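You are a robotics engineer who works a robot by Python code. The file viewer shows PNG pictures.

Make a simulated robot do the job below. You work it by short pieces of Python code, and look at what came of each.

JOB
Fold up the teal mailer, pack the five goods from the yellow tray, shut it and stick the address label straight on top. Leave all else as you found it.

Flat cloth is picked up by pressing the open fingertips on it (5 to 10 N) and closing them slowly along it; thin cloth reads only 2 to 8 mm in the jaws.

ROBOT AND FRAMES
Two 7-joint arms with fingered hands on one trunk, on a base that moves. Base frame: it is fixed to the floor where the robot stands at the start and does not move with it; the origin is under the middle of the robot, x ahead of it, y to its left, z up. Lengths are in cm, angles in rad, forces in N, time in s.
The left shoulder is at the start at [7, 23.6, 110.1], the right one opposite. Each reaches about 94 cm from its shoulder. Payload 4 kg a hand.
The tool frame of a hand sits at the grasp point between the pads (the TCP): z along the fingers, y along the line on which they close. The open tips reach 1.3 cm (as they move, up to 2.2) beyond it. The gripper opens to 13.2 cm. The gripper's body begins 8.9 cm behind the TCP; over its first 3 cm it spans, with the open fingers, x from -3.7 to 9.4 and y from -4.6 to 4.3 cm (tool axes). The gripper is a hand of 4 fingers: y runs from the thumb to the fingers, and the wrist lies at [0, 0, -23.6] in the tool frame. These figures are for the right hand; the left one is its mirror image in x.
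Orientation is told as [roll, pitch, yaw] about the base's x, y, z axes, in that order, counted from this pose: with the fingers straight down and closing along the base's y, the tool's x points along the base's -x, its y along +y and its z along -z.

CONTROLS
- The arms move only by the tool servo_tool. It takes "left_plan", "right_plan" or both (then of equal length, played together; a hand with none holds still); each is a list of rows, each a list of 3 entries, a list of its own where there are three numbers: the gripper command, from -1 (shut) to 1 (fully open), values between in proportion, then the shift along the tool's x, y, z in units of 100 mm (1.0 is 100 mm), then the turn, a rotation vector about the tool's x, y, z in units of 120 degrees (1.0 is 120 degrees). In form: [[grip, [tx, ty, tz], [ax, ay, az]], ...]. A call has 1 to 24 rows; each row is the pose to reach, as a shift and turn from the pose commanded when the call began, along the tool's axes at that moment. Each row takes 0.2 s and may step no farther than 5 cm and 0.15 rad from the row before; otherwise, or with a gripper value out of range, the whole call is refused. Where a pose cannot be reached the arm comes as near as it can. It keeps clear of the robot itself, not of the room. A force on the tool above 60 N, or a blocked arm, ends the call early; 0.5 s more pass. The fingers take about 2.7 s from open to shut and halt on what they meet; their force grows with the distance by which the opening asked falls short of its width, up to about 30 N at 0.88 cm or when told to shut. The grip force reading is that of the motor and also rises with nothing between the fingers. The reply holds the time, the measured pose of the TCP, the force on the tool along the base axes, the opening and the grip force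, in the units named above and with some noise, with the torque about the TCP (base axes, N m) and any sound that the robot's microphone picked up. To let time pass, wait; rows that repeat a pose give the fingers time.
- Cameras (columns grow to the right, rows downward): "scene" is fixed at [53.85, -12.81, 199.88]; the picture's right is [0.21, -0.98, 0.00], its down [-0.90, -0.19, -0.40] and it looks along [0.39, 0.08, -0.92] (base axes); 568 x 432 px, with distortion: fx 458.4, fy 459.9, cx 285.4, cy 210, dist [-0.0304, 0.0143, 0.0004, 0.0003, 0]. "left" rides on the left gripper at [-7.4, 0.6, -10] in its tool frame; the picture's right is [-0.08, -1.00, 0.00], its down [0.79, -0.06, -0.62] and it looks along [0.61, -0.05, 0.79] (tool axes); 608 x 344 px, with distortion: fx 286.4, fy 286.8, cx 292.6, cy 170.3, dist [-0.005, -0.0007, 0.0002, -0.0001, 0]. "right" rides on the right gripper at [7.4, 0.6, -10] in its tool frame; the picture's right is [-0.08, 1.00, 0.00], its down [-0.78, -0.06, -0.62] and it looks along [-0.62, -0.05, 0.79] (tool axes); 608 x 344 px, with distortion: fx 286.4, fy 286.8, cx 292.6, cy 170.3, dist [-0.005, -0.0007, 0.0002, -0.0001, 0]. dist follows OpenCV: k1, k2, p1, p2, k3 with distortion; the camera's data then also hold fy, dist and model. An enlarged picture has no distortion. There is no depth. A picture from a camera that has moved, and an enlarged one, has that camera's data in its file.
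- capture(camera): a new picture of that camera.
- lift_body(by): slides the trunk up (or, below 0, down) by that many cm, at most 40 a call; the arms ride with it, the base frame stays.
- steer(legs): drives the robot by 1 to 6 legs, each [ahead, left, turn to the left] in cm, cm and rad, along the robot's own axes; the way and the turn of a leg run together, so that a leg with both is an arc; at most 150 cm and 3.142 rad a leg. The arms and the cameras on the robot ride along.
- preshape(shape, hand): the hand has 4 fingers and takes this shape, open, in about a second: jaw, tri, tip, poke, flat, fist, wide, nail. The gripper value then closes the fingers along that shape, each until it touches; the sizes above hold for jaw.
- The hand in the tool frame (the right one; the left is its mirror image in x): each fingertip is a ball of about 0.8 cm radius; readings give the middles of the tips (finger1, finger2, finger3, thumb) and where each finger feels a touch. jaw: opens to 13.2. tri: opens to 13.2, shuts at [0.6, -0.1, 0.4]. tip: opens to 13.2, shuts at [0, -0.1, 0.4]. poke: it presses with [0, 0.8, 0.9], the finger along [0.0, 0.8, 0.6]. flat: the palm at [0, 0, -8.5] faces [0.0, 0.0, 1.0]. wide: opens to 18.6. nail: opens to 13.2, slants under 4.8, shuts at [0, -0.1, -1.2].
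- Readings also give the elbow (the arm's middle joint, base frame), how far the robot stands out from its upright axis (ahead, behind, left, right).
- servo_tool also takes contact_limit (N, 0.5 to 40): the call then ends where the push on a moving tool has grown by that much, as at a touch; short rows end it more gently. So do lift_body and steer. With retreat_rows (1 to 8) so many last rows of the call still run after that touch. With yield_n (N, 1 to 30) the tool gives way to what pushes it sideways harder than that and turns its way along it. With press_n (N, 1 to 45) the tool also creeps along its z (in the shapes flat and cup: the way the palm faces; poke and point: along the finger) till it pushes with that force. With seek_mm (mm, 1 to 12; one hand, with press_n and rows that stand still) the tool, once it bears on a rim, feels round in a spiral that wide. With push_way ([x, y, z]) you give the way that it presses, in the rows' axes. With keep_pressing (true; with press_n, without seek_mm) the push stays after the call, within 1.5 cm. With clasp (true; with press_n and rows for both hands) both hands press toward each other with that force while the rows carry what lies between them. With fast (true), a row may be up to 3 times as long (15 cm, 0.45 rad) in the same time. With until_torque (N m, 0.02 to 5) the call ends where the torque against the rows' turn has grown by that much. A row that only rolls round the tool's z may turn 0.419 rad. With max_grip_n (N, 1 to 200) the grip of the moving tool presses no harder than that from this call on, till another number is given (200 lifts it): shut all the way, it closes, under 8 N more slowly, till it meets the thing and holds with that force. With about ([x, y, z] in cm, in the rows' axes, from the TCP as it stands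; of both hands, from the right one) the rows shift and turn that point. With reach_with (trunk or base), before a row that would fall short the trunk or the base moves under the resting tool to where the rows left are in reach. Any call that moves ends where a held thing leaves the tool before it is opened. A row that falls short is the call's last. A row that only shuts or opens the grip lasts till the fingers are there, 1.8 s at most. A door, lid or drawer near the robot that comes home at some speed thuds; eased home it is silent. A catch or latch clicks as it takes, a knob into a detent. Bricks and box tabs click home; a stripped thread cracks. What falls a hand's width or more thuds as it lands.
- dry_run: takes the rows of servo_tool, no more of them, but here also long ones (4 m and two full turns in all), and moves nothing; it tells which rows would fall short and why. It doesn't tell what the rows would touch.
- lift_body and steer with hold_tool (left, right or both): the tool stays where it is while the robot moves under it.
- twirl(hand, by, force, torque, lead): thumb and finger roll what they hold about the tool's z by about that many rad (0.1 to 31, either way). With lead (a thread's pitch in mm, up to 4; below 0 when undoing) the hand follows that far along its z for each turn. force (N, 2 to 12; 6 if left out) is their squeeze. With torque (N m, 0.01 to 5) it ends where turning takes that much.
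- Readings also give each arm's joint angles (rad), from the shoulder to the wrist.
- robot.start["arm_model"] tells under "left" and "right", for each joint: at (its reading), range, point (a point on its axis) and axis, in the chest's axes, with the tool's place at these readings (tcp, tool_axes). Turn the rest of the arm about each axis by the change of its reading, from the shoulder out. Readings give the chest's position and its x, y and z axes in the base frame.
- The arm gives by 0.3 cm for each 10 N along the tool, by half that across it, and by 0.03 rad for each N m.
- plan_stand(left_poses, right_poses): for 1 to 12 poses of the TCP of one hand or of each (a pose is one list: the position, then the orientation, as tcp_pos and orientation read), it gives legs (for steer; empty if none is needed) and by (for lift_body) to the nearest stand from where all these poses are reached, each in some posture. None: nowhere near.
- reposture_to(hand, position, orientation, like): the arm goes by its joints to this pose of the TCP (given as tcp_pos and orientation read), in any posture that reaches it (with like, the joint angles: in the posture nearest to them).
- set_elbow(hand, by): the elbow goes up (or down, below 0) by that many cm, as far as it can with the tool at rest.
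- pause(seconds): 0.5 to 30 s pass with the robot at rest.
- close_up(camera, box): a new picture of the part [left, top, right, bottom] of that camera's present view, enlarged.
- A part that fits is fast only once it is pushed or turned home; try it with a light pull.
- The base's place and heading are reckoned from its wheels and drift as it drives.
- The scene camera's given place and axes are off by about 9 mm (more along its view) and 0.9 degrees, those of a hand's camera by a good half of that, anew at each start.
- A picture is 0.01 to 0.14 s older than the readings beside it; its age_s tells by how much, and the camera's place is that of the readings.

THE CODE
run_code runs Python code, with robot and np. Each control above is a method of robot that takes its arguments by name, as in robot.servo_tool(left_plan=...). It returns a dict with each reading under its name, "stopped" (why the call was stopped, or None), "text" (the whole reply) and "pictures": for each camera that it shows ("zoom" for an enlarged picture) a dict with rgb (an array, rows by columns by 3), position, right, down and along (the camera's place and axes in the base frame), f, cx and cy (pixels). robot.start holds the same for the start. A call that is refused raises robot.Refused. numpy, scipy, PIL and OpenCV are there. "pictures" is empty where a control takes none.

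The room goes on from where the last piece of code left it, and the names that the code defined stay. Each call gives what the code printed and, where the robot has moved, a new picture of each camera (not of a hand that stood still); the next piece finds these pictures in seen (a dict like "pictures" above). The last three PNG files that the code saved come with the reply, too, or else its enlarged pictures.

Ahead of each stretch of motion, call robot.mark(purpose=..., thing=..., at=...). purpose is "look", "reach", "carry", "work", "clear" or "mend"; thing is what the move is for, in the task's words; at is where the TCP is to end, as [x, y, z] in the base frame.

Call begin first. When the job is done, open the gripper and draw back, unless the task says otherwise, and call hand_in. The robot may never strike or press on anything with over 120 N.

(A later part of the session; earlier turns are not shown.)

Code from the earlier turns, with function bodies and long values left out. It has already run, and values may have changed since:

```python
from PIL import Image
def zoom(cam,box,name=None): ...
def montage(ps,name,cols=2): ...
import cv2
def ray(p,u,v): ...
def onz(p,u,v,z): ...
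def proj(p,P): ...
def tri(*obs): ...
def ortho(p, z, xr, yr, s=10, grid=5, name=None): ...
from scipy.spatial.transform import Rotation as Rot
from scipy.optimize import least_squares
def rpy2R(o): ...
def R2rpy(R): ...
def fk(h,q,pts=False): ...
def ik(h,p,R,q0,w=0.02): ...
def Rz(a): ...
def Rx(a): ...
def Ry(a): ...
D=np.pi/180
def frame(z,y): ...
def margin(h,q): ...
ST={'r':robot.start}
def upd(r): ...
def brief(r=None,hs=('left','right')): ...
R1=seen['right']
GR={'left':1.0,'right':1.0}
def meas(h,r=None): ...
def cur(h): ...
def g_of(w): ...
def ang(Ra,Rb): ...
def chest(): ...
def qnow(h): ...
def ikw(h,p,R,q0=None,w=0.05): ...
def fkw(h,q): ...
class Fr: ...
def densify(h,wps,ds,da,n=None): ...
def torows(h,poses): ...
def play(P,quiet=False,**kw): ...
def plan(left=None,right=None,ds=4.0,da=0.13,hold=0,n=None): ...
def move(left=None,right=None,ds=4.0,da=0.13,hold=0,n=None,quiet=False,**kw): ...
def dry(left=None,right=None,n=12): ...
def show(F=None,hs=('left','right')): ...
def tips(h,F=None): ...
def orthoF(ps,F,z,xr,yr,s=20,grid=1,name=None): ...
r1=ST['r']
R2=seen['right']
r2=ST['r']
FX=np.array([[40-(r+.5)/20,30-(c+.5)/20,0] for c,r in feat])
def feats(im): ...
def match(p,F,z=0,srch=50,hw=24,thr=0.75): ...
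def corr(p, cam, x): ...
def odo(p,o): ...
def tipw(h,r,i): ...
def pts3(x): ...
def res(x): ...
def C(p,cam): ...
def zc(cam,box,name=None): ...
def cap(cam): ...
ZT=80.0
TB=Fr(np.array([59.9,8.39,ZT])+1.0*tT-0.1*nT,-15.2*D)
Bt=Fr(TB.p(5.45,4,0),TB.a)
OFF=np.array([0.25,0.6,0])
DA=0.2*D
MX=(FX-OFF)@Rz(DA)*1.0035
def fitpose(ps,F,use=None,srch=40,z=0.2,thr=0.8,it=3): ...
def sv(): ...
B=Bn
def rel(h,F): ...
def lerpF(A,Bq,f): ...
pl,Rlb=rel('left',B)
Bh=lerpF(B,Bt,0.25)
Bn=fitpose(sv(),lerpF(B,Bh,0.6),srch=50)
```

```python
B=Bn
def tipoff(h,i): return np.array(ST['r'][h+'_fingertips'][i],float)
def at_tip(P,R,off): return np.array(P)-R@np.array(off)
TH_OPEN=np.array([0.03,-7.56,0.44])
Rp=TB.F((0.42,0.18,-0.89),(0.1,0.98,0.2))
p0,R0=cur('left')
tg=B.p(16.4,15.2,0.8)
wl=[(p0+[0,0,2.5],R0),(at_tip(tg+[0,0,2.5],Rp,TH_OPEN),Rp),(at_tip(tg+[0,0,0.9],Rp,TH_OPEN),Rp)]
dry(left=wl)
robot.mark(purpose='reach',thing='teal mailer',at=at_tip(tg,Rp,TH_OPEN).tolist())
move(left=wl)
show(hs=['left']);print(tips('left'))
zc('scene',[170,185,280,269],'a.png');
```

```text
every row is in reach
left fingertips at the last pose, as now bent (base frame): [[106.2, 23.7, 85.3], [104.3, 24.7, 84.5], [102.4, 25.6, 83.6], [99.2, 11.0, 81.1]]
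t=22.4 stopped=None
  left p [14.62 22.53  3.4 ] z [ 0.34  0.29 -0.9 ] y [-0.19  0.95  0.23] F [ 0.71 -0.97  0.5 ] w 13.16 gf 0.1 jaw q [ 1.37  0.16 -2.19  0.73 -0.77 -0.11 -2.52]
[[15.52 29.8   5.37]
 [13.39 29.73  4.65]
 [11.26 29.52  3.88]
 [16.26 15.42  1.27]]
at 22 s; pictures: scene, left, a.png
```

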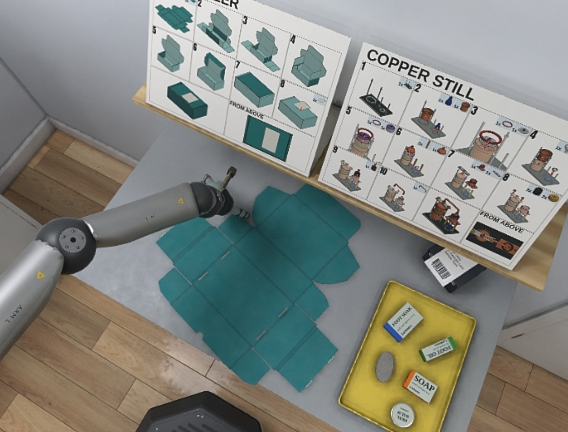

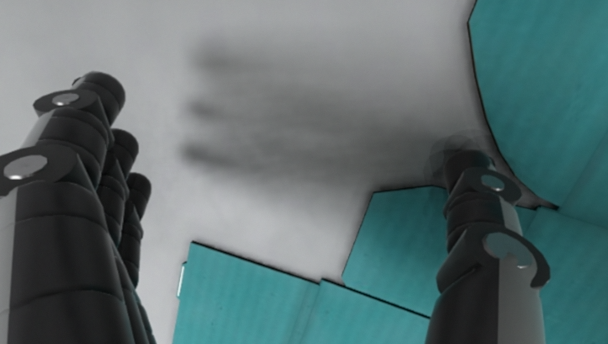

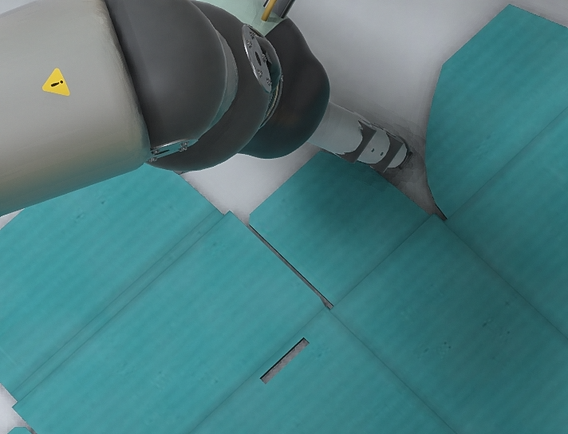

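```python
def cur(h):
    p,R=meas(h);F=np.array(ST['r'][h+'_force'],float);T=np.array(ST['r'][h+'_torque'],float)
    if np.linalg.norm(F)>1.5:
        f=R.T@F;p=p-R@(f*[0.015,0.015,0.03]);R=Rot.from_rotvec(-0.03*T).as_matrix()@R
    return p,R
def down_way(h,v=(0,0,-1)): return (cur(h)[1].T@np.array(v,float)).tolist()
p0,R0=cur('left')
p1=p0+B.R@np.array([-0.7,0,-0.47]);p2=p1+TB.R@np.array([-0.9,0.44,0])*6.5
robot.mark(purpose='carry',thing='teal mailer',at=p2.tolist())
move(left=[(p0+[0,0,-0.47],R0)],n=2,press_n=3,push_way=down_way('left'))
p0,R0=cur('left');p1[2]=p2[2]=p0[2]
move(left=[(p1,R0),(p2,R0)],n=12,press_n=3,push_way=down_way('left'))
show(hs=['left']);print(tips('left'))
Bn=fitpose(sv(),Fr(B.p(-3.8,-1,0),B.a+10*D),srch=60)
Image.fromarray(np.zeros((8,8,3),np.uint8)).save('x.png')
```

```text
[left off target by 0.18 cm 0.016 rad]
  [left off target by 0.17 cm 0.013 rad]
t=25.9 stopped=None
  left p [ 7.54 23.59  3.07] z [ 0.35  0.28 -0.89] y [-0.2   0.95  0.23] F [ 1.32 -0.24  2.4 ] w 13.16 gf 0.2 jaw q [ 1.44  0.39 -2.2   1.18 -0.75 -0.32 -2.42]
     left_touch [None, None, None, [0.56, -8.09, 0.9]]
[[ 8.38 30.88  4.99]
 [ 6.26 30.79  4.25]
 [ 4.14 30.56  3.46]
 [ 9.17 16.6   0.99]]
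fit n=34/36 rms 0.07  in table frame [14.06  1.39  0.  ] -6.5 deg
at 26 s; pictures: scene, left, x.png
```

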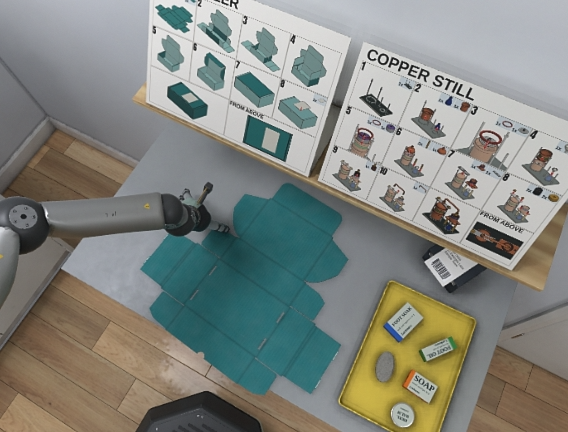

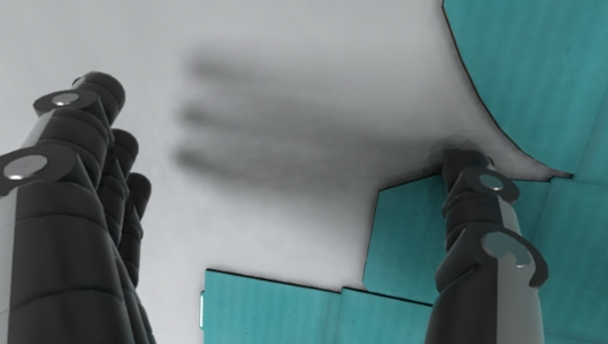

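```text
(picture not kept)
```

```python
B=Bn
def noimg(): Image.fromarray(np.zeros((8,8,3),np.uint8)).save('x.png')
p0,R0=cur('left')
p2=p0+TB.R@np.array([-0.96,0.28,0])*4.4
robot.mark(purpose='carry',thing='teal mailer',at=p2.tolist())
move(left=[(p2,R0)],n=7,press_n=3,push_way=down_way('left'))
show(hs=['left'])
def sv(): return [zc('scene',[120,230,280,352]),zc('scene',[200,300,360,422]),zc('scene',[210,200,370,322])]
B=fitpose(sv(),Fr(B.p(-2.6,-0.7,0),B.a+6.5*D),srch=40);print(tips('left'))
zc('right',[60,0,420,204],'a.png');
```

```text
[left off target by 0.13 cm 0.008 rad]
t=27.8 stopped=None
  left p [10.58 23.31  3.07] z [ 0.39  0.22 -0.89] y [-0.03  0.97  0.22] F [1.37 0.33 3.1 ] w 13.09 gf 0.1 jaw q [ 1.47  0.5  -2.21  1.38 -0.75 -0.42 -2.37]
     left_touch [None, None, None, [0.5, -8.44, 0.89]]
fit n=29/33 rms 0.07  in table frame [11.54  0.57  0.  ] 0.8 deg
[[18.97 29.27  4.98]
 [16.91 29.81  4.25]
 [14.82 30.21  3.46]
 [15.44 15.23  1.14]]
at 28 s; pictures: scene, left, a.png
```

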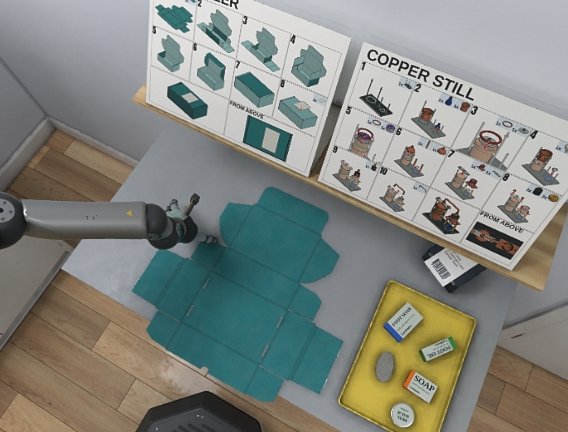

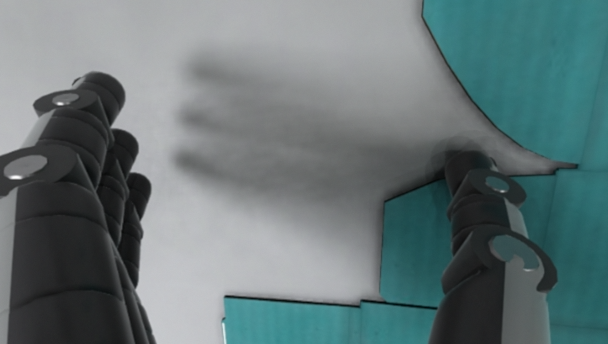

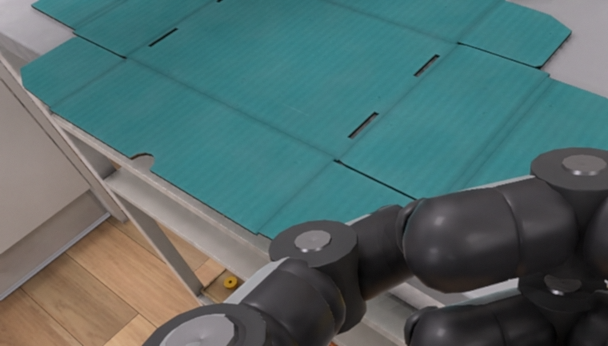

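```python
TH_POKE=np.array([0,0,0.45])
def hp(head,pitch,F=None):
    return np.array([np.cos(head*D)*np.cos(pitch*D),np.sin(head*D)*np.cos(pitch*D),-np.sin(pitch*D)])
def front_pt(phi,r=6.0,off=0.95,Y=-6):
    c,s=np.cos(phi*D),np.sin(phi*D);return np.array([-7.65-r*c-off*s,Y,0.1+r*s-off*c])
Rr=B.F(hp(25,25),(0,0,1));Rl=B.F((0,0,-1),(0,1,0))
p0,R0=cur('left')
wl=[(p0+B.R@np.array([0.4,0,2.5]),R0),(B.p(3.3,2.0,4),Rl),(B.p(3.3,2.0,2.1),Rl)]
wr=[(at_tip(B.p(-19.5,-9,2),Rr,TH_POKE),Rr),(at_tip(B.p(-17,-7,-1.8),Rr,TH_POKE),Rr),(at_tip(B.p(front_pt(-8)),Rr,TH_POKE),Rr)]
dry(left=wl,right=wr,n=20)
dry(right=wr+[(at_tip(B.p(front_pt(a)),Rr,TH_POKE),Rr) for a in range(0,125,15)],n=24)
```

```text
every row is in reach
left fingertips at the last pose, as now bent (base frame): [[79.1, 14.6, 81.4], [76.9, 15.3, 81.5], [74.7, 15.8, 81.5], [73.1, 0.7, 81.6]]
right fingertips at the last pose, as now bent (base frame): [[53.4, 6.1, 80.8], [53.8, 3.9, 80.8], [54.3, 1.6, 80.8], [56.7, 4.4, 78.3]]
every row is in reach
right fingertips at the last pose, as now bent (base frame): [[61.2, 4.2, 88.3], [61.6, 1.9, 88.3], [62.0, -0.3, 88.3], [64.4, 2.4, 85.7]]
at 28 s; pictures: scene
```

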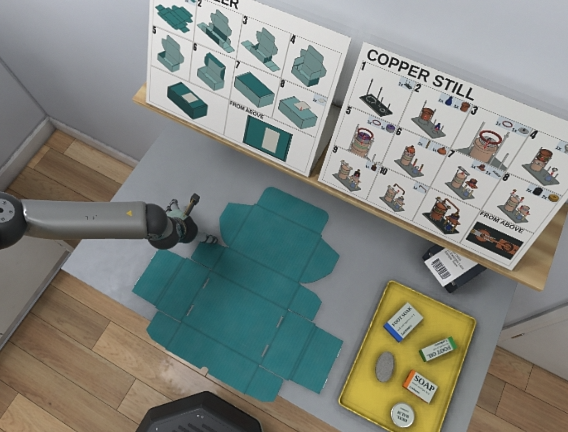

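```python
Rr=B.F(hp(16,21),(0,0,1))
wr=[(at_tip(B.p(-20,-10,3),Rr,TH_POKE),Rr),(at_tip(B.p(-17,-7,-1.5),Rr,TH_POKE),Rr),(at_tip(B.p(-13.65,-6,-1.4),Rr,TH_POKE),Rr)]
P=plan(left=wl,right=wr,n=20)
t=robot.dry_run(**{h+'_plan':torows(h,P[h]) for h in P})['text'];print(t)
if t.startswith('every row'):
    robot.mark(purpose='reach',thing='front wall of the mailer',at=wr[-1][0].tolist())
    play(P)
    move(left=[(B.p(3.3,2.0,1.5),Rl)],n=3,press_n=8,keep_pressing=True)
    show();print(tips('left'));print(tips('right'))
```

```text
every row is in reach
left fingertips at the last pose, as now bent (base frame): [[79.1, 14.6, 81.4], [76.9, 15.3, 81.5], [74.7, 15.8, 81.5], [73.1, 0.7, 81.6]]
right fingertips at the last pose, as now bent (base frame): [[53.4, 6.7, 80.9], [53.4, 4.4, 80.9], [53.5, 2.1, 80.9], [56.5, 4.5, 78.6]]
  [left off target by 0.26 cm 0.004 rad]
t=34.2 stopped=None
  left p [3.51 1.89 1.39] z [-0.  0. -1.] y [-0.  1.  0.] F [-0.82 -0.42 12.7 ] w 13.22 gf 0.0 jaw q [ 1.36  0.19 -1.99  1.29 -1.08 -0.08 -2.  ]
     left_touch [[-2.35, 7.5, 1.09], [0.01, 7.47, 1.09], [2.38, 7.5, 1.18], [0.05, -7.59, 1.05]]
  right p [-14.24  -6.18  -1.27] z [ 0.9   0.26 -0.36] y [0.35 0.09 0.93] F [-0.48 -0.54  0.3 ] w 0.0 gf 0.1 poke q [-0.75 -0.13 -0.25  1.73 -0.08  0.16 -0.33]
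[[ 5.79  9.44  0.93]
 [ 3.56  9.35  0.88]
 [ 1.22  9.35  0.94]
 [ 3.55 -5.76  1.1 ]]
[[-17.49  -4.67   0.88]
 [-16.83  -6.9    0.87]
 [-16.21  -9.16   0.92]
 [-13.83  -6.08  -1.44]]
at 34 s; pictures: scene, right, left
```

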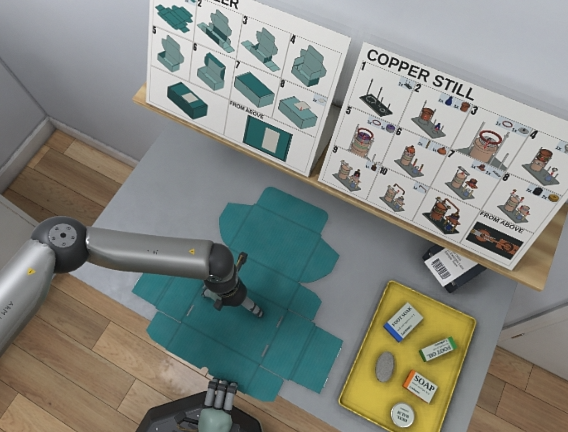

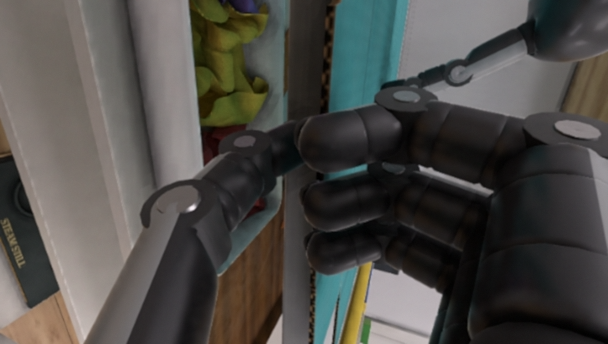

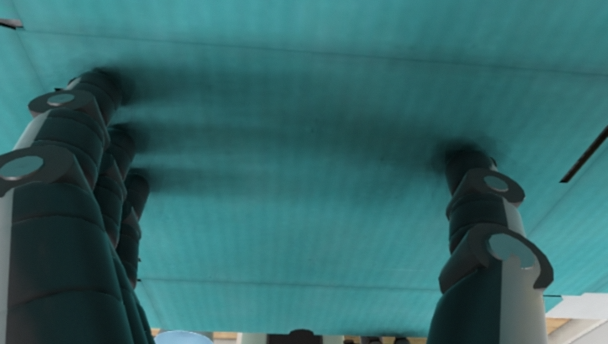

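```python
def arc_front(a0,a1,step=10,**k):
    n=max(1,int(np.ceil(abs(a1-a0)/step)))
    return [(at_tip(B.p(front_pt(a,**k)),Rr,TH_POKE),Rr) for a in np.linspace(a0,a1,n+1)]
w=arc_front(0,115)
robot.mark(purpose='work',thing='front wall of the mailer',at=w[-1][0].tolist())
move(right=w,ds=1.2,hold=3,contact_limit=10)
show();print(tips('right'));print(ST['r']['right_torque'])
zc('scene',[130,270,330,422],'a.png');
```

```text
t=40.4 stopped=None
  left p [3.65 2.04 2.59] z [-0. -0. -1.] y [-0.  1. -0.] F [2.91 0.33 8.5 ] w 13.11 gf 0.1 jaw q [ 1.38  0.2  -1.98  1.32 -1.1  -0.07 -1.99]
     left_touch [None, None, [2.62, 7.56, 1.36], [0.35, -7.9, 1.13]]
  right p [-6.63 -6.    6.02] z [ 0.9   0.26 -0.36] y [0.34 0.1  0.93] F [-4.08 -3.01 -4.5 ] w 0.0 gf 0.0 poke q [-0.64 -0.1  -0.34  1.93  0.03 -0.14 -0.3 ]
     right_touch [None, None, None, [-0.55, 0.18, 1.47]]
[[-9.89 -4.47  8.15]
 [-9.23 -6.7   8.16]
 [-8.61 -8.96  8.23]
 [-6.3  -5.9   5.73]]
[0.01, 0.03, -0.05]
at 40 s; pictures: scene, right, left, a.png
```

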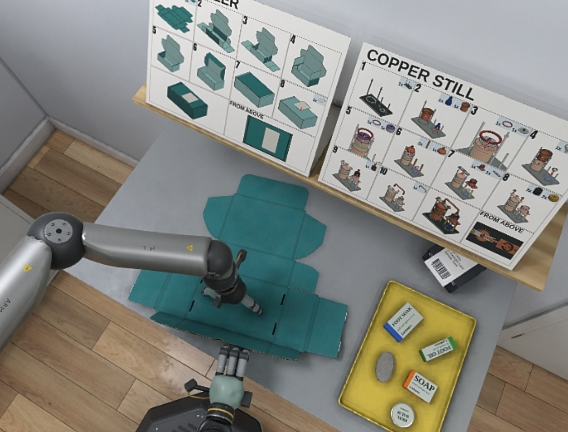

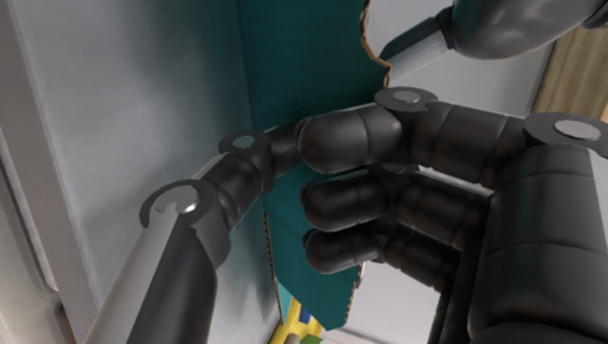

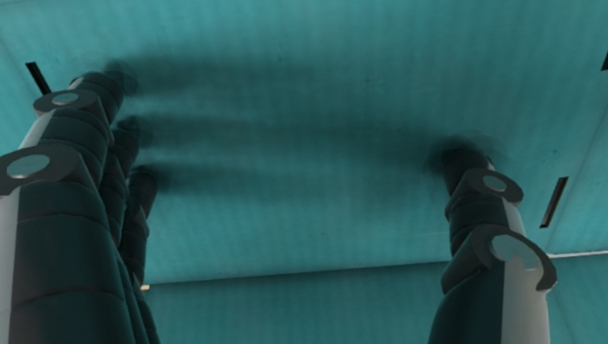

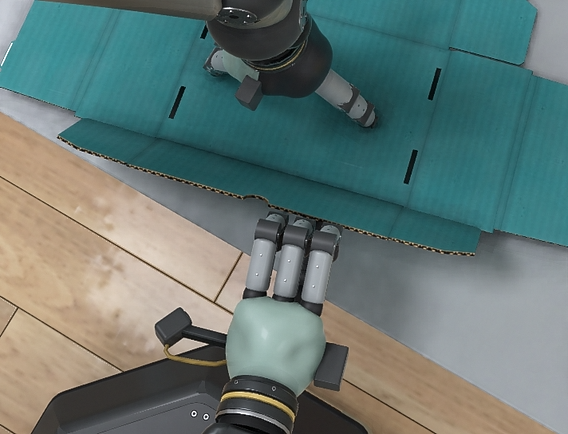

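```python
robot.mark(purpose='work',thing='base of the mailer',at=B.p(3.6,2,1.4).tolist())
p0,R0=cur('left')
move(left=[(p0,R0)],n=2,hold=8,press_n=22,keep_pressing=True)
show();print(tips('left'));print(tips('right'))
FLAT=[0,1,2,3,4,5,6,7,9,11,13,15,21,22,23,24,25,26,27,29,32]
Bn=fitpose(sv(),Fr(B.p(2,-1,0),B.a+7*D),use=FLAT,srch=60)
zs=zc('scene',[130,270,330,422],'a.png');
```

```text
[left off target by 0.96 cm 0.007 rad]
t=42.9 stopped=None
  left p [3.57 1.94 1.38] z [-0.  0. -1.] y [-0.  1.  0.] F [ 0.26  0.58 23.5 ] w 13.21 gf 0.1 jaw q [ 1.35  0.18 -1.99  1.27 -1.08 -0.07 -2.01]
     left_touch [[-2.3, 7.49, 1.06], [0.1, 7.48, 1.16], [2.26, 7.68, 1.11], [-0.07, -7.63, 1.05]]
  right p [-6.57 -6.08  5.94] z [ 0.9   0.26 -0.36] y [0.34 0.1  0.93] F [-2.59 -1.18 -0.9 ] w 0.0 gf 0.0 poke q [-0.64 -0.1  -0.33  1.93  0.03 -0.13 -0.29]
     right_touch [None, None, None, [-0.61, 0.46, 1.36]]
[[ 5.85  9.47  0.96]
 [ 3.53  9.43  0.83]
 [ 1.26  9.45  0.82]
 [ 3.53 -5.77  1.01]]
[[-9.84 -4.55  8.05]
 [-9.17 -6.78  8.07]
 [-8.55 -9.04  8.15]
 [-6.21 -6.    6.01]]
fit n=15/15 rms 0.07  in table frame [15.07  1.38  0.  ] 14.7 deg
at 43 s; pictures: scene, left, a.png
```

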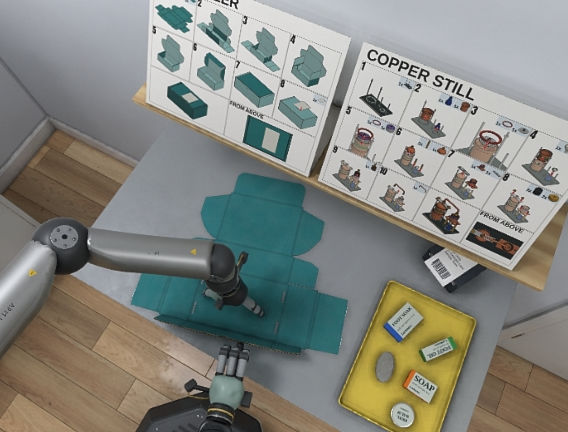

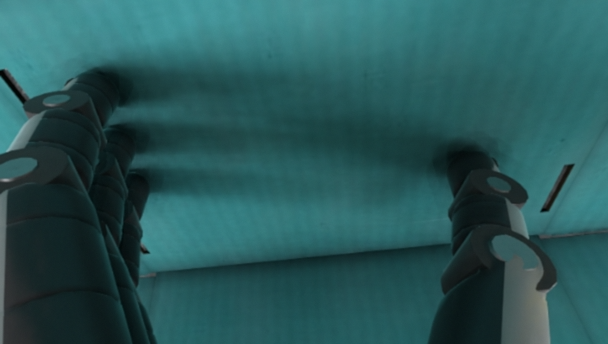

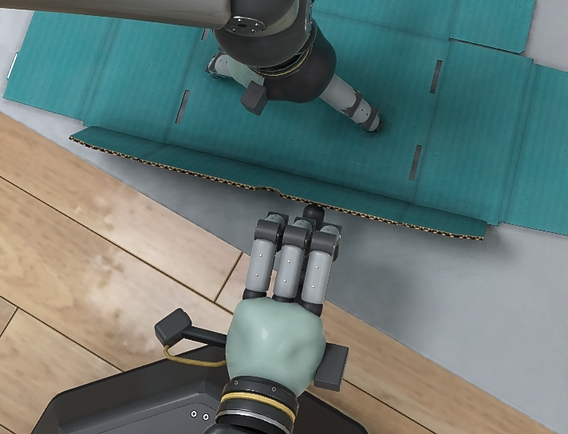

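```python
B=Bn
def mir(P): return [(x,-y) for x,y in P]
earF=[(-8.0,11.5),(-8.0,18.3),(-8.35,18.68),(-13.7,18.68),(-14.95,16.15),(-15.25,11.5)]
earB=[(-x,y) for x,y in earF]
dust=[(15.7,10.72),(16.0,11.9),(17.2,14.0),(19.3,15.9),(22.1,17.6),(27.4,17.6),(29.8,10.72)]
rect=lambda x0,x1,y0,y1:[(x0,y0),(x1,y0),(x1,y1),(x0,y1)]
inner=[(-7.35,20.27),(7.35,20.27),(7.07,27.82),(5.3,27.82),(5.3,28.07),(2.7,28.07),(2.7,27.82),(-2.7,27.82),(-2.7,28.07),(-5.3,28.07),(-5.3,27.82),(-7.07,27.82)]
# name: parent, point on crease, axis (positive = folding up), polygon
PAN={'base':(None,None,None,rect(-7.68,7.68,-11.75,11.75)),
'f':('base',(-7.68,0),(0,1,0),rect(-15.42,-7.68,-11.5,11.5)),'b':('base',(7.68,0),(0,-1,0),rect(7.68,15.5,-11.5,11.5)),
'lid':('b',(15.5,0),(0,-1,0),rect(15.5,30.6,-10.72,10.72)),
'tuck':('lid',(30.6,0),(0,-1,0),[(30.6,-10.25),(35.6,-10.25),(37.2,-9.6),(37.9,-8),(37.9,8),(37.2,9.6),(35.6,10.25),(30.6,10.25)])}
for s_,n_ in ((1,'L'),(-1,'R')):
    m_=(lambda P:P) if s_>0 else mir;ax=(s_,0,0)
    PAN['ef'+n_]=('f',(0,11.5*s_),ax,m_(earF));PAN['eb'+n_]=('b',(0,11.5*s_),ax,m_(earB));PAN['d'+n_]=('lid',(0,10.72*s_),ax,m_(dust))
    PAN['o'+n_]=('base',(0,11.75*s_),ax,m_(rect(-7.8,7.8,11.75,19.62)));PAN['s'+n_]=('o'+n_,(0,19.62*s_),ax,m_(rect(-7.35,7.35,19.62,20.27)));PAN['i'+n_]=('s'+n_,(0,20.27*s_),ax,m_(inner))
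ANG={k:0. for k in PAN}
def pT(k,A=None):
    A=A or ANG
    if k=='base': return np.eye(3),np.zeros(3)
    par,pt,ax,_=PAN[k];R,t=pT(par,A);c=np.array([pt[0],pt[1],0.1]);Ri=Rot.from_rotvec(np.array(ax)*A[k]*D).as_matrix()
    return R@Ri,R@(c-Ri@c)+t
def pp(k,x,y,z=0.1,A=None): R,t=pT(k,A);return R@np.array([x,y,z])+t
def draw(p,name=None,A=None,F=None,only=None,sc=1.6,hands=True):
    F=F or B;im=cv2.resize(p['rgb'],None,fx=sc,fy=sc,interpolation=cv2.INTER_CUBIC)
    for k in PAN:
        if only and k not in only: continue
        Q=np.array([F.p(pp(k,x,y,0.1,A)) for x,y in PAN[k][3]]);Q=np.vstack([Q,Q[:1]])
        Q=np.vstack([np.linspace(a,b,12) for a,b in zip(Q,Q[1:])]);ok=(Q-p['position'])@p['along']>1
        uv=(proj(p,Q)+.5)*sc-.5
        for i in range(len(Q)-1):
            if ok[i] and ok[i+1] and np.abs(uv[i:i+2]).max()<5000: cv2.line(im,tuple((uv[i]*16).astype(int)),tuple((uv[i+1]*16).astype(int)),(255,60,60),1,cv2.LINE_AA,4)
    if name: Image.fromarray(im).save(name)
    return im
def fitang(obs,keys,pose=False,A=None,F=None):
    # obs: (picture, panel, x, y, u, v)
    A=dict(A or ANG);F=F or B
    def un(x):
        a=dict(A);a.update(zip(keys,x[:len(keys)]));f=Fr(F.p(x[-3],x[-2],0),F.a+x[-1]*D) if pose else F
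        return a,f
    def f(x):
        a,Fq=un(x);return np.concatenate([(proj(p,Fq.p(pp(k,X,Y,0.1,a)))[0]-(u,v))/p['f']*np.linalg.norm(Fq.o-p['position']) for p,k,X,Y,u,v in obs]+[1e-3*(x-x0)])
    x0=np.array([A[k] for k in keys]+([0,0,0] if pose else []),float)
    s=least_squares(f,x0);a,Fq=un(s.x)
    print({k:round(a[k],1) for k in keys},'res cm',s.fun[:2*len(obs)].round(2), (TB.inv(Fq.o),(Fq.a-TB.a)/D) if pose else '')
    return a,Fq
ANG['f']=80
ANG,_=fitang([(zs,'efL',-13.7,18.68,69,137),(zs,'efR',-13.7,-18.68,484,238),(zs,'f',-15.42,0,264,187)],['f','efL','efR'])
draw(zs,'a.png');print(tips('left'),tips('right'))
```

```text
{'f': np.float64(72.2), 'efL': np.float64(-1.6), 'efR': np.float64(-0.9)} res cm [ 0.01  0.   -0.21 -0.05  0.37  0.09] 
[[ 4.33  7.9   0.96]
 [ 2.07  8.41  0.83]
 [-0.13  8.98  0.82]
 [-1.58 -6.33  1.01]] [[-14.27  -1.93   8.05]
 [-14.16  -4.26   8.07]
 [-14.1   -6.6    8.15]
 [-11.09  -4.22   6.01]]
at 43 s; pictures: a.png
```

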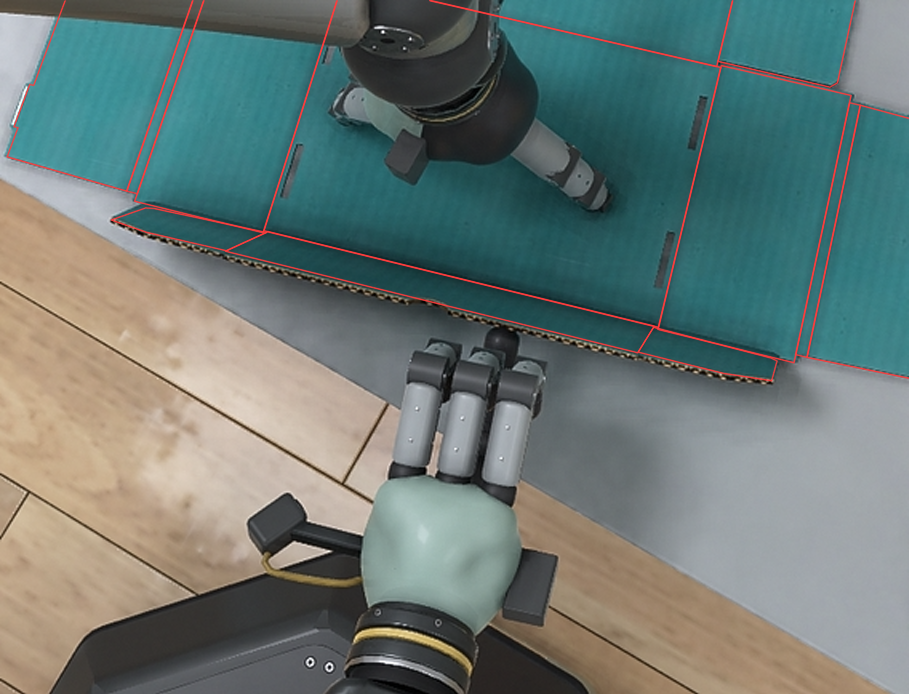

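```python
w=arc_front(75,120,r=6.4,off=1.25,Y=-4.2)
robot.mark(purpose='work',thing='front wall of the mailer',at=w[-1][0].tolist())
move(right=w,ds=1.0,hold=3,contact_limit=10)
show();print(tips('right')[3])
z1=zc('scene',[130,270,330,422]);A1=dict(ANG,f=120)
w=arc_front(120,70,r=6.4,off=1.25,Y=-4.2)
move(right=w,ds=1.2,hold=3)
show(hs=['right'])
z2=zc('scene',[130,270,330,422]);A2=dict(ANG,f=85)
montage([draw(z1,A=A1,sc=1.3),draw(z2,A=A2,sc=1.3)],'a.png')
```

```text
t=46.2 stopped=None
  left p [0.31 1.16 1.4 ] z [-0.  0. -1.] y [0.24 0.97 0.  ] F [ 0.7  -0.39 22.1 ] w 13.14 gf 0.0 jaw q [ 1.35  0.18 -1.99  1.28 -1.08 -0.08 -2.01]
     left_touch [[-2.3, 7.77, 1.04], [0.03, 7.45, 1.1], [2.35, 7.38, 1.07], [0.02, -7.66, 1.02]]
  right p [-5.81 -4.28  6.79] z [ 0.93  0.04 -0.35] y [0.35 0.01 0.93] F [-3.09 -0.72  0.4 ] w 0.0 gf 0.1 poke q [-0.48 -0.11 -0.36  1.85  0.08 -0.21 -0.26]
     right_touch [None, None, None, [-0.59, 0.44, 1.42]]
[-5.44 -4.29  6.86]
t=49.3 stopped=None
  right p [-11.42  -4.25   5.7 ] z [ 0.93  0.03 -0.36] y [0.36 0.01 0.93] F [-1.1   0.19 -1.5 ] w 0.0 gf 0.0 poke q [-0.62 -0.06 -0.38  1.92  0.09 -0.13 -0.26]
     right_touch [None, None, None, [-0.59, 0.37, 1.46]]
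at 49 s; pictures: scene, right, a.png
```

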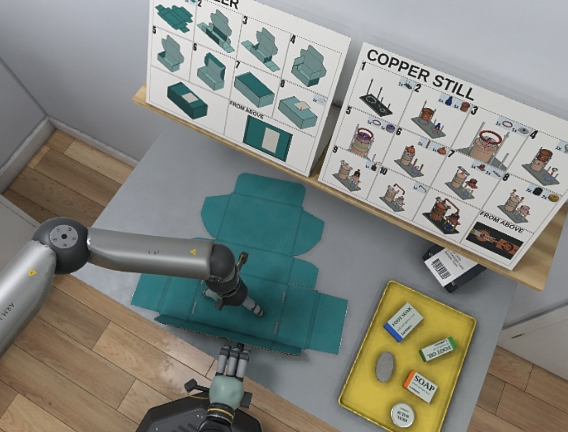

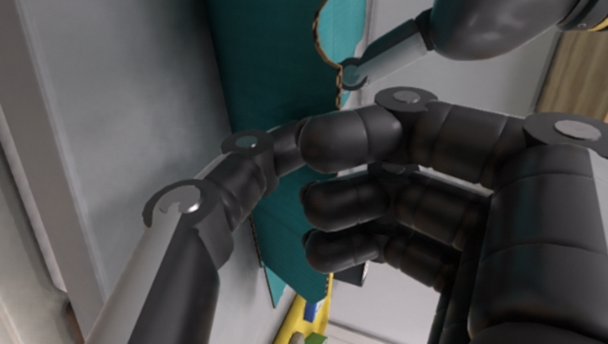

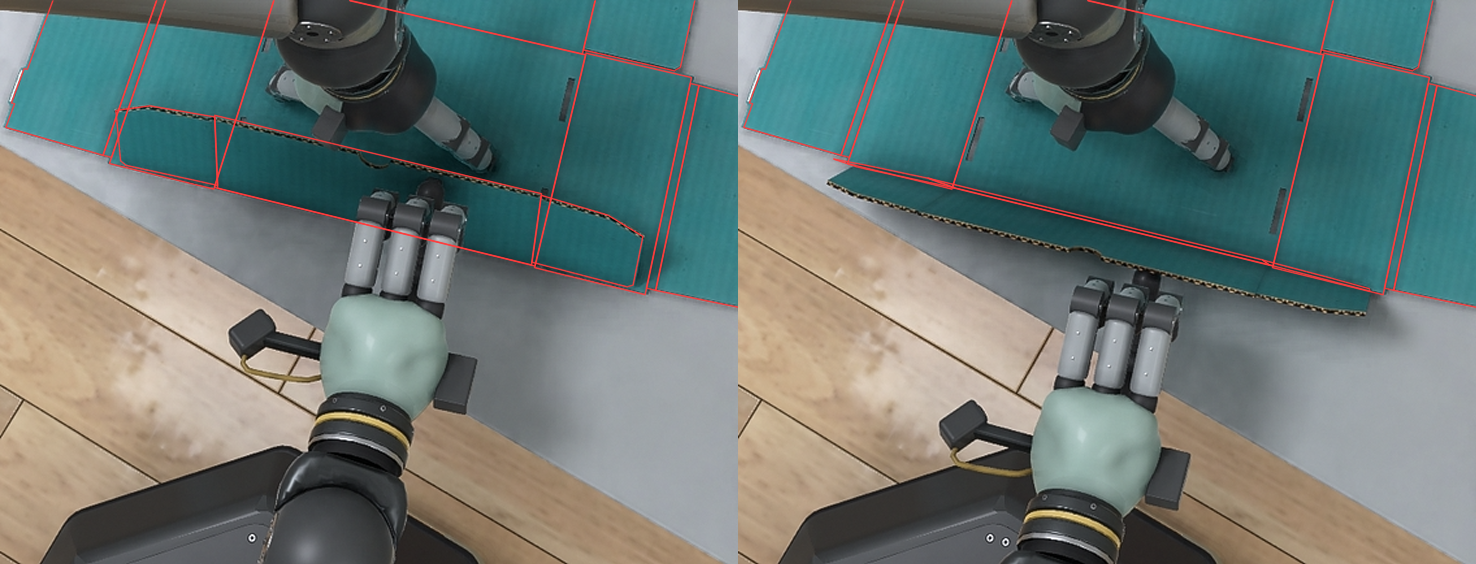

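```python
w=arc_front(70,42,r=6.4,off=1.25,Y=-4.2)
move(right=w,ds=1.2,hold=5)
show(hs=['right'])
z2=zc('scene',[130,270,330,422]);A2=dict(ANG,f=42)
draw(z2,'a.png',A=A2,sc=1.5);
```

```text
t=51.0 stopped=None
  right p [-13.76  -4.28   3.67] z [ 0.93  0.03 -0.36] y [0.36 0.02 0.93] F [-1.01  0.79 -0.8 ] w 0.0 gf 0.0 poke q [-0.66 -0.03 -0.37  1.88  0.08 -0.05 -0.24]
at 51 s; pictures: scene, right, a.png
```

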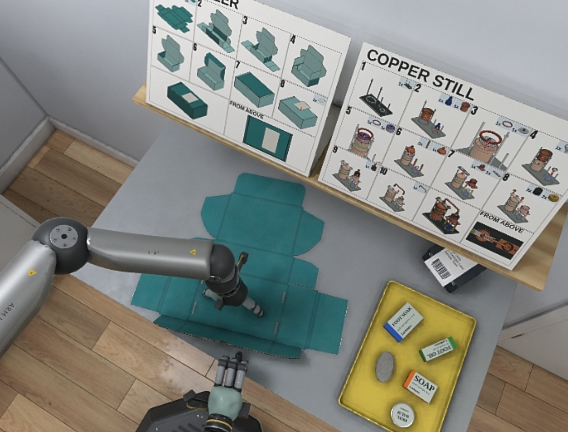

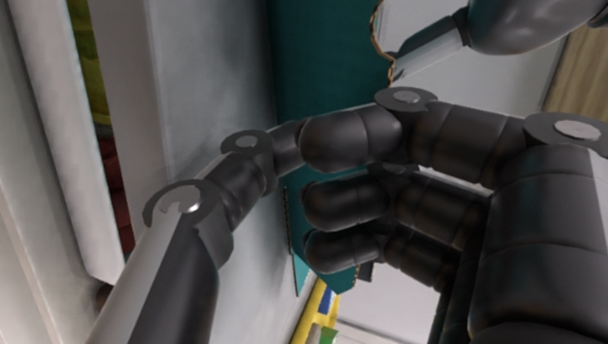

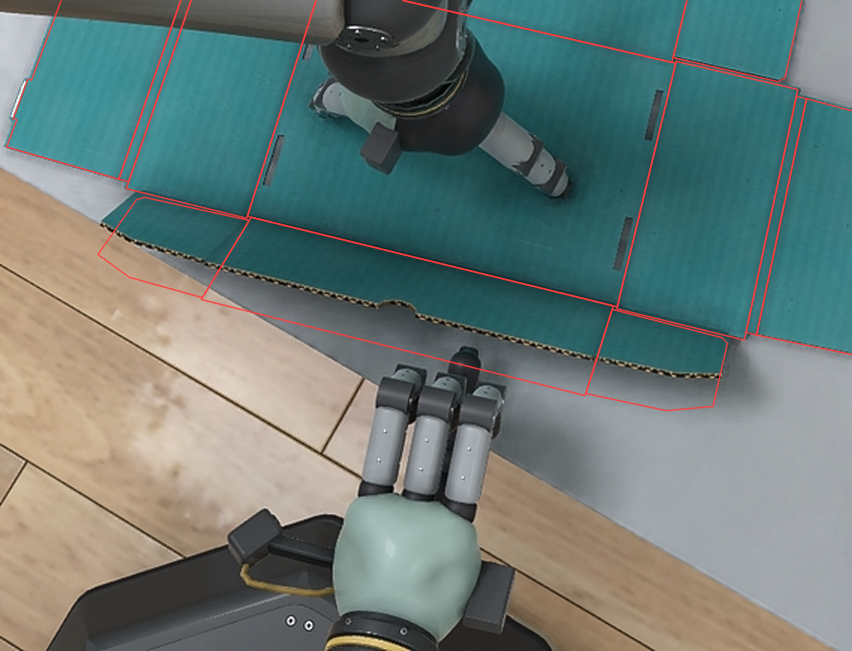

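```python
ANG,_=fitang([(z2,'efL',-13.7,18.68,101/1.5,224/1.5),(z2,'efR',-13.7,-18.68,722/1.5,375/1.5),(z2,'f',-15.42,1.05,377/1.5,307/1.5),(z2,'f',-15.42,-1.05,417/1.5,316/1.5)],['f'],A=dict(ANG,efL=0,efR=0))
Bt=Fr(TB.p(5.3,3,0),TB.a)
F1L=np.array([-2.3,7.46,0.49])
def ydir(a): return (np.cos(a*D),np.sin(a*D),0)
p0,R0=cur('left')
Rd=B.F((0,0,-1),ydir(278.7))
pd=at_tip(B.p(-5.6,-10.0,1.5),Rd,F1L)
wl=[(p0+[0,0,1.5],R0),(B.p(2,0,5),B.F((0,0,-1),ydir(110))),(B.p(2,-1,6),B.F((0,0,-1),ydir(180))),(B.p(0.5,-2,5),B.F((0,0,-1),ydir(245))),(pd,Rd)]
p0,R0=cur('right')
Rs=Bt.F(hp(80,0),(0,0,1))
wr=[(p0+B.R@np.array([-3,-2,2]),R0),(TB.p(-2,-20,15),TB.F(hp(35,15),(0,0,1))),(Bt.p(12,-28,17),Rs)]
dry(left=wl,n=24);dry(right=wr,n=24)
print(B.inv(pd))
```

```text
{'f': np.float64(59.8)} res cm [-0.06 -0.02 -0.23  0.1   0.08 -0.06 -0.23 -0.07] 
left hand would fall short: row 22, 23, 24 (row 22: joint 3, 7 at its end (1 is at the shoulder); short by 0.3 cm and 1.553 rad; another posture of the arm reaches the last pose; with reach_with the robot looks for a place from which the rows are in reach)
left fingertips at the last pose, as now bent (base frame): [[69.1, -2.9, 80.9], [71.4, -2.6, 81.0], [73.7, -2.3, 81.0], [69.2, 12.2, 81.2]]
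every row is in reach
right fingertips at the last pose, as now bent (base frame): [[66.7, -21.2, 98.0], [68.8, -22.2, 98.0], [70.9, -23.2, 98.0], [70.4, -18.8, 96.9]]
[-4.45 -2.28  1.99]
at 51 s; pictures: scene
```

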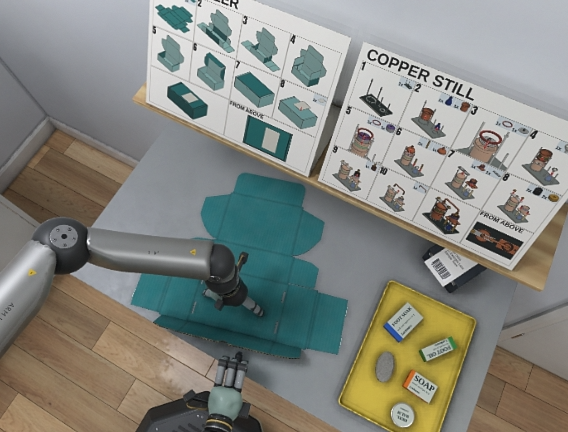

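```python
p0,R0=cur('left');Rl=B.F((0,0,-1),(0,1,0))
robot.mark(purpose='reach',thing='base of the mailer',at=B.p(4.7,2.5,1.4).tolist())
move(left=[(p0+[0,0,1.6],R0),(B.p(4.7,2.5,2.6),Rl),(B.p(4.7,2.5,1.7),Rl)],ds=2,da=0.08)
move(left=[(B.p(4.7,2.5,1.5),Rl)],n=2,hold=2,press_n=20,keep_pressing=True,quiet=True)
show(hs=['left'])
def fw(a,pitch,Y=-5.5,off=1.2):
    R=B.F(hp(3,pitch),(0,0,1));return (at_tip(B.p(front_pt(a,r=6.4,off=off,Y=Y)),R,TH_POKE),R)
pit=lambda a:float(np.interp(a,[100,150],[21,40]))
w=[fw(a,pit(a)) for a in range(50,151,10)]
robot.mark(purpose='work',thing='front wall of the mailer',at=w[-1][0].tolist())
move(right=w,ds=1.5,hold=3)
show();print(tips('right')[3])
z1=zc('scene',[130,270,330,422]);A1=dict(ANG,f=150)
w=[fw(a,pit(a)) for a in range(140,59,-10)]
robot.mark(purpose='clear',thing='front wall of the mailer',at=w[-1][0].tolist())
move(right=w,ds=2.0,hold=2)
show(hs=['right'])
z2=zc('scene',[130,270,330,422]);A2=dict(ANG,f=90)
montage([draw(z1,A=A1,sc=1.3),draw(z2,A=A2,sc=1.3)],'a.png')
```

```text
t=53.7 stopped=None
  left p [4.58 2.48 1.3 ] z [ 0.01  0.   -1.  ] y [-0.  1.  0.] F [-4.62  1.96 20.8 ] w 13.13 gf 0.1 jaw q [ 1.34  0.18 -1.96  1.12 -1.09 -0.04 -1.91]
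     left_touch [[-2.32, 7.5, 1.04], [0.0, 7.58, 1.03], [2.33, 7.5, 1.1], [0.08, -7.67, 1.02]]
t=56.6 stopped=None
  left p [4.93 2.54 1.44] z [ 0.01  0.01 -1.  ] y [-0.01  1.    0.01] F [-0.51  1.6  18.9 ] w 13.08 gf 0.1 jaw q [ 1.34  0.18 -1.96  1.11 -1.09 -0.04 -1.9 ]
     left_touch [[-2.29, 7.38, 1.15], [0.11, 7.49, 1.13], [2.36, 7.54, 1.12], [0.01, -7.64, 0.96]]
  right p [-3.16 -5.47  5.01] z [ 0.77  0.04 -0.64] y [0.63 0.03 0.77] F [-5.69 -1.15  7.6 ] w 0.0 gf 0.0 poke q [-0.3  -0.12 -0.41  1.87  0.24 -0.72 -0.3 ]
     right_touch [None, None, None, [-0.48, 0.64, 1.24]]
[-2.78 -5.56  5.25]
t=58.8 stopped=None
  right p [-12.22  -5.56   4.87] z [ 0.93  0.05 -0.36] y [0.36 0.02 0.93] F [ 0.29  0.9  -0.3 ] w 0.0 gf 0.0 poke q [-0.6   0.05 -0.41  1.92  0.12 -0.12 -0.17]
at 59 s; pictures: scene, right, left, a.png
```

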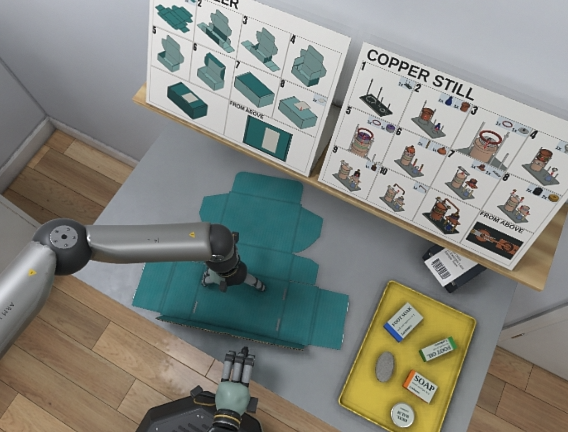

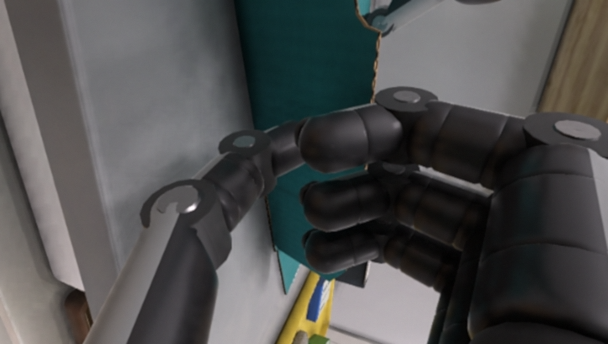

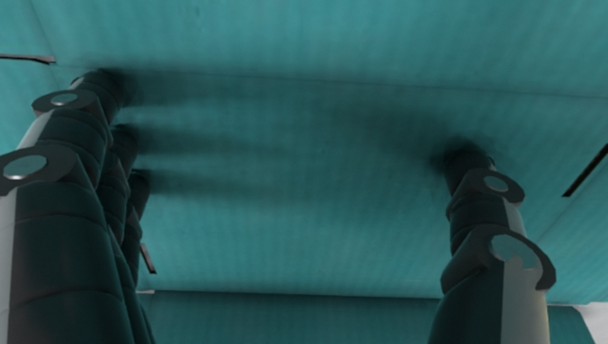

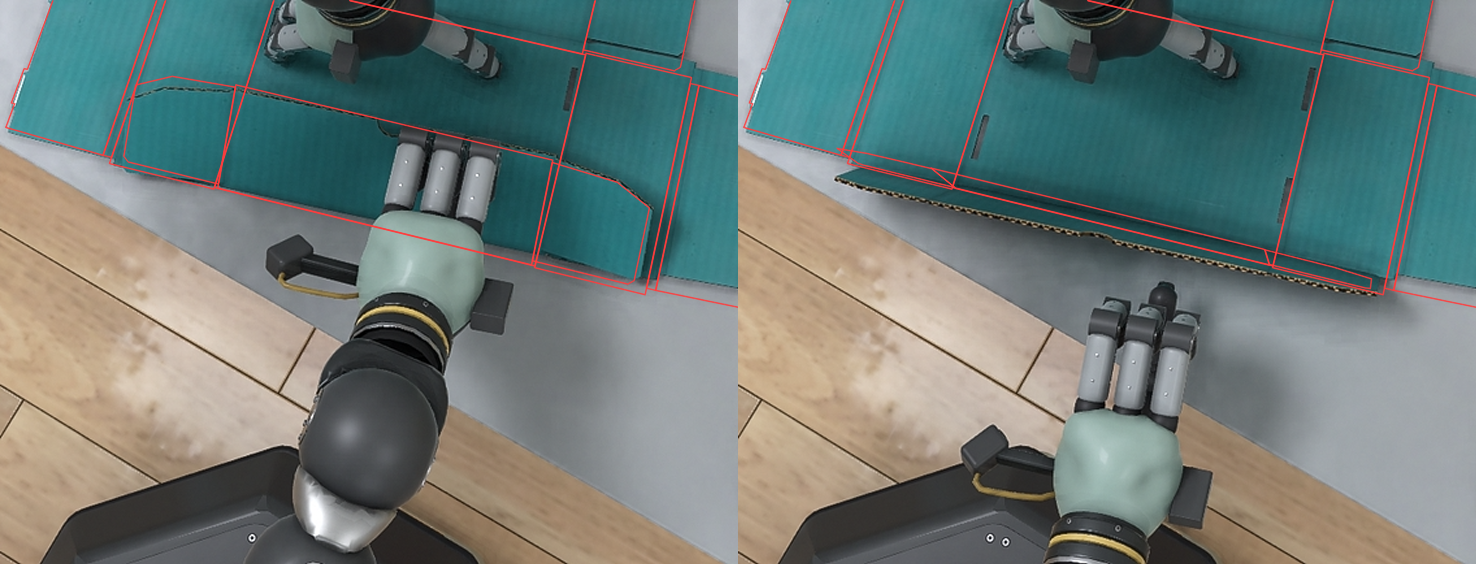

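```python
B=fitpose(sv(),B,use=FLAT,srch=30)
ANG,_=fitang([(z2,'efL',-13.7,18.68,(835-738)/1.3,180/1.3),(z2,'efR',-13.7,-18.68,(1378-738)/1.3,295/1.3),(z2,'f',-15.42,0,(1099-738)/1.3,238/1.3)],['f'])
def tool_pt(p,h,r,u,v,xplane):
    P0,R=meas(h,r);o,d=ray(p,u,v);o=R.T@(o-P0);d=R.T@d;return o+d*(xplane-o[0])/d[0]
c=C(R1,'right')
print('open thumb',[tool_pt(c,'right',r1,u,v,1.1) for u,v in ((88,163),(68,228))],'finger',[tool_pt(c,'right',r1,u,v,3.35) for u,v in ((533,74),(583,130))])
c=C(R2,'right')
print('poke thumb',[tool_pt(c,'right',r2,u,v,1.1) for u,v in ((245,143),(177,200))],'finger',[tool_pt(c,'right',r2,u,v,3.35) for u,v in ((405,96),(574,130))])
noimg()
```

```text
fit n=14/15 rms 0.08  in table frame [15.64  1.33  0.  ] 16.3 deg
{'f': np.float64(71.4)} res cm [-0.02 -0.19 -0.25 -0.08 -0.3   0.11] 
open thumb [array([ 1.1 , -7.38, -1.15]), array([ 1.1 , -6.12, -4.27])] finger [array([ 3.35,  7.04, -1.37]), array([ 3.35,  6.09, -4.4 ])]
poke thumb [array([ 1.1 , -1.7 , -0.89]), array([ 1.1 , -3.3 , -3.74])] finger [array([ 3.35,  3.1 , -2.73]), array([ 3.35,  5.76, -4.8 ])]
at 59 s; pictures: x.png
```

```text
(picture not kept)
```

```python
def play(P,quiet=False,**kw):
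    n=len(next(iter(P.values())));k=int(np.ceil(n/24))
    tot=max(sum(ang(a[1],b[1]) for a,b in zip(P[h],P[h][1:])) for h in P);k=max(k,int(np.ceil(tot/2.7)))
    m=int(np.ceil(n/k))
    for i in range(0,n,m):
        r=upd(robot.servo_tool(**{h+'_plan':torows(h,P[h][i:i+m]) for h in P},**kw))
        for h in P:
            p,R,g=P[h][i:i+m][-1];pm,Rm=meas(h);GR[h]=g
            if not quiet and (np.linalg.norm(pm-p)>0.5 or ang(R,Rm)>0.04): print('  [%s off target by %.2f cm %.3f rad]'%(h,np.linalg.norm(pm-p),ang(R,Rm)))
        for l in r['text'].split('\n'):
            if (':' not in l and l.strip()) or any(k in l.lower() for k in ('sound','click','thud','short','heard','microphone')): print('  >',l)
        if r['stopped']: print('  STOP',r['stopped']);break
        if i+m<n and any(np.linalg.norm(meas(h)[0]-P[h][i:i+m][-1][0])>1.5 for h in P): print('  ABORT: off path');break
    return r
p0,R0=cur('left')
Rd=B.F((0,0,-1),ydir(278.7))
pd=at_tip(B.p(-5.8,-10.0,1.4),Rd,F1L)
wl=[(p0+[0,0,2.0],R0),(B.p(3,1,5),B.F((0,0,-1),ydir(120))),(B.p(2.5,-1,6),B.F((0,0,-1),ydir(180))),(B.p(0.5,-2,5),B.F((0,0,-1),ydir(245))),(pd,Rd)]
p0,R0=cur('right')
Rs=Bt.F(hp(82,0),(0,0,1))
wr=[(p0+B.R@np.array([-3,-2,3]),R0),(TB.p(-2,-20,15),TB.F(hp(35,15),(0,0,1))),(Bt.p(11,-29,17),Rs)]
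q=qnow('left')
for p,R,g in plan(left=wl,n=10)['left']: q,e,er=ikw('left',p,R,q)
print(q,e,er)
robot.mark(purpose='reach',thing='front wall of the mailer',at=pd.tolist())
move(left=wl,right=wr,da=0.14)
upd(robot.preshape(shape='wide',hand='right'));GR['right']=1.0
show();print(tips('left'));print(ST['r']['right_fingertips'])
```

```text
[ 0.99  0.14 -1.36  1.2  -1.45 -0.57  1.39] 5.045478892054271e-05 3.4934239622203435e-06
t=67.1 stopped=None
  left p [-4.47 -2.26  1.85] z [ 0. -0. -1.] y [ 0.16 -0.99  0.  ] F [-0.8   0.02 -0.4 ] w 13.18 gf 0.0 jaw q [ 1.17  0.17 -1.67  1.31 -1.29 -0.34  1.55]
  right p [ -6.89 -26.44  16.9 ] z [ 0.41  0.91 -0.01] y [0. 0. 1.] F [ 1.4   0.17 -0.2 ] w 17.92 gf 0.2 wide q [ 0.66  0.86 -0.98  1.03 -0.98  1.19  0.14]
[[-5.6  -9.81  1.35]
 [-3.29 -9.55  1.4 ]
 [-1.08 -9.24  1.3 ]
 [-5.63  5.26  1.5 ]]
[[2.32, 9.8, -1.04], [0.0, 9.73, -0.99], [-2.22, 10.12, -1.05], [-0.08, -9.65, -1.16]]
at 67 s; pictures: scene, right, left
```

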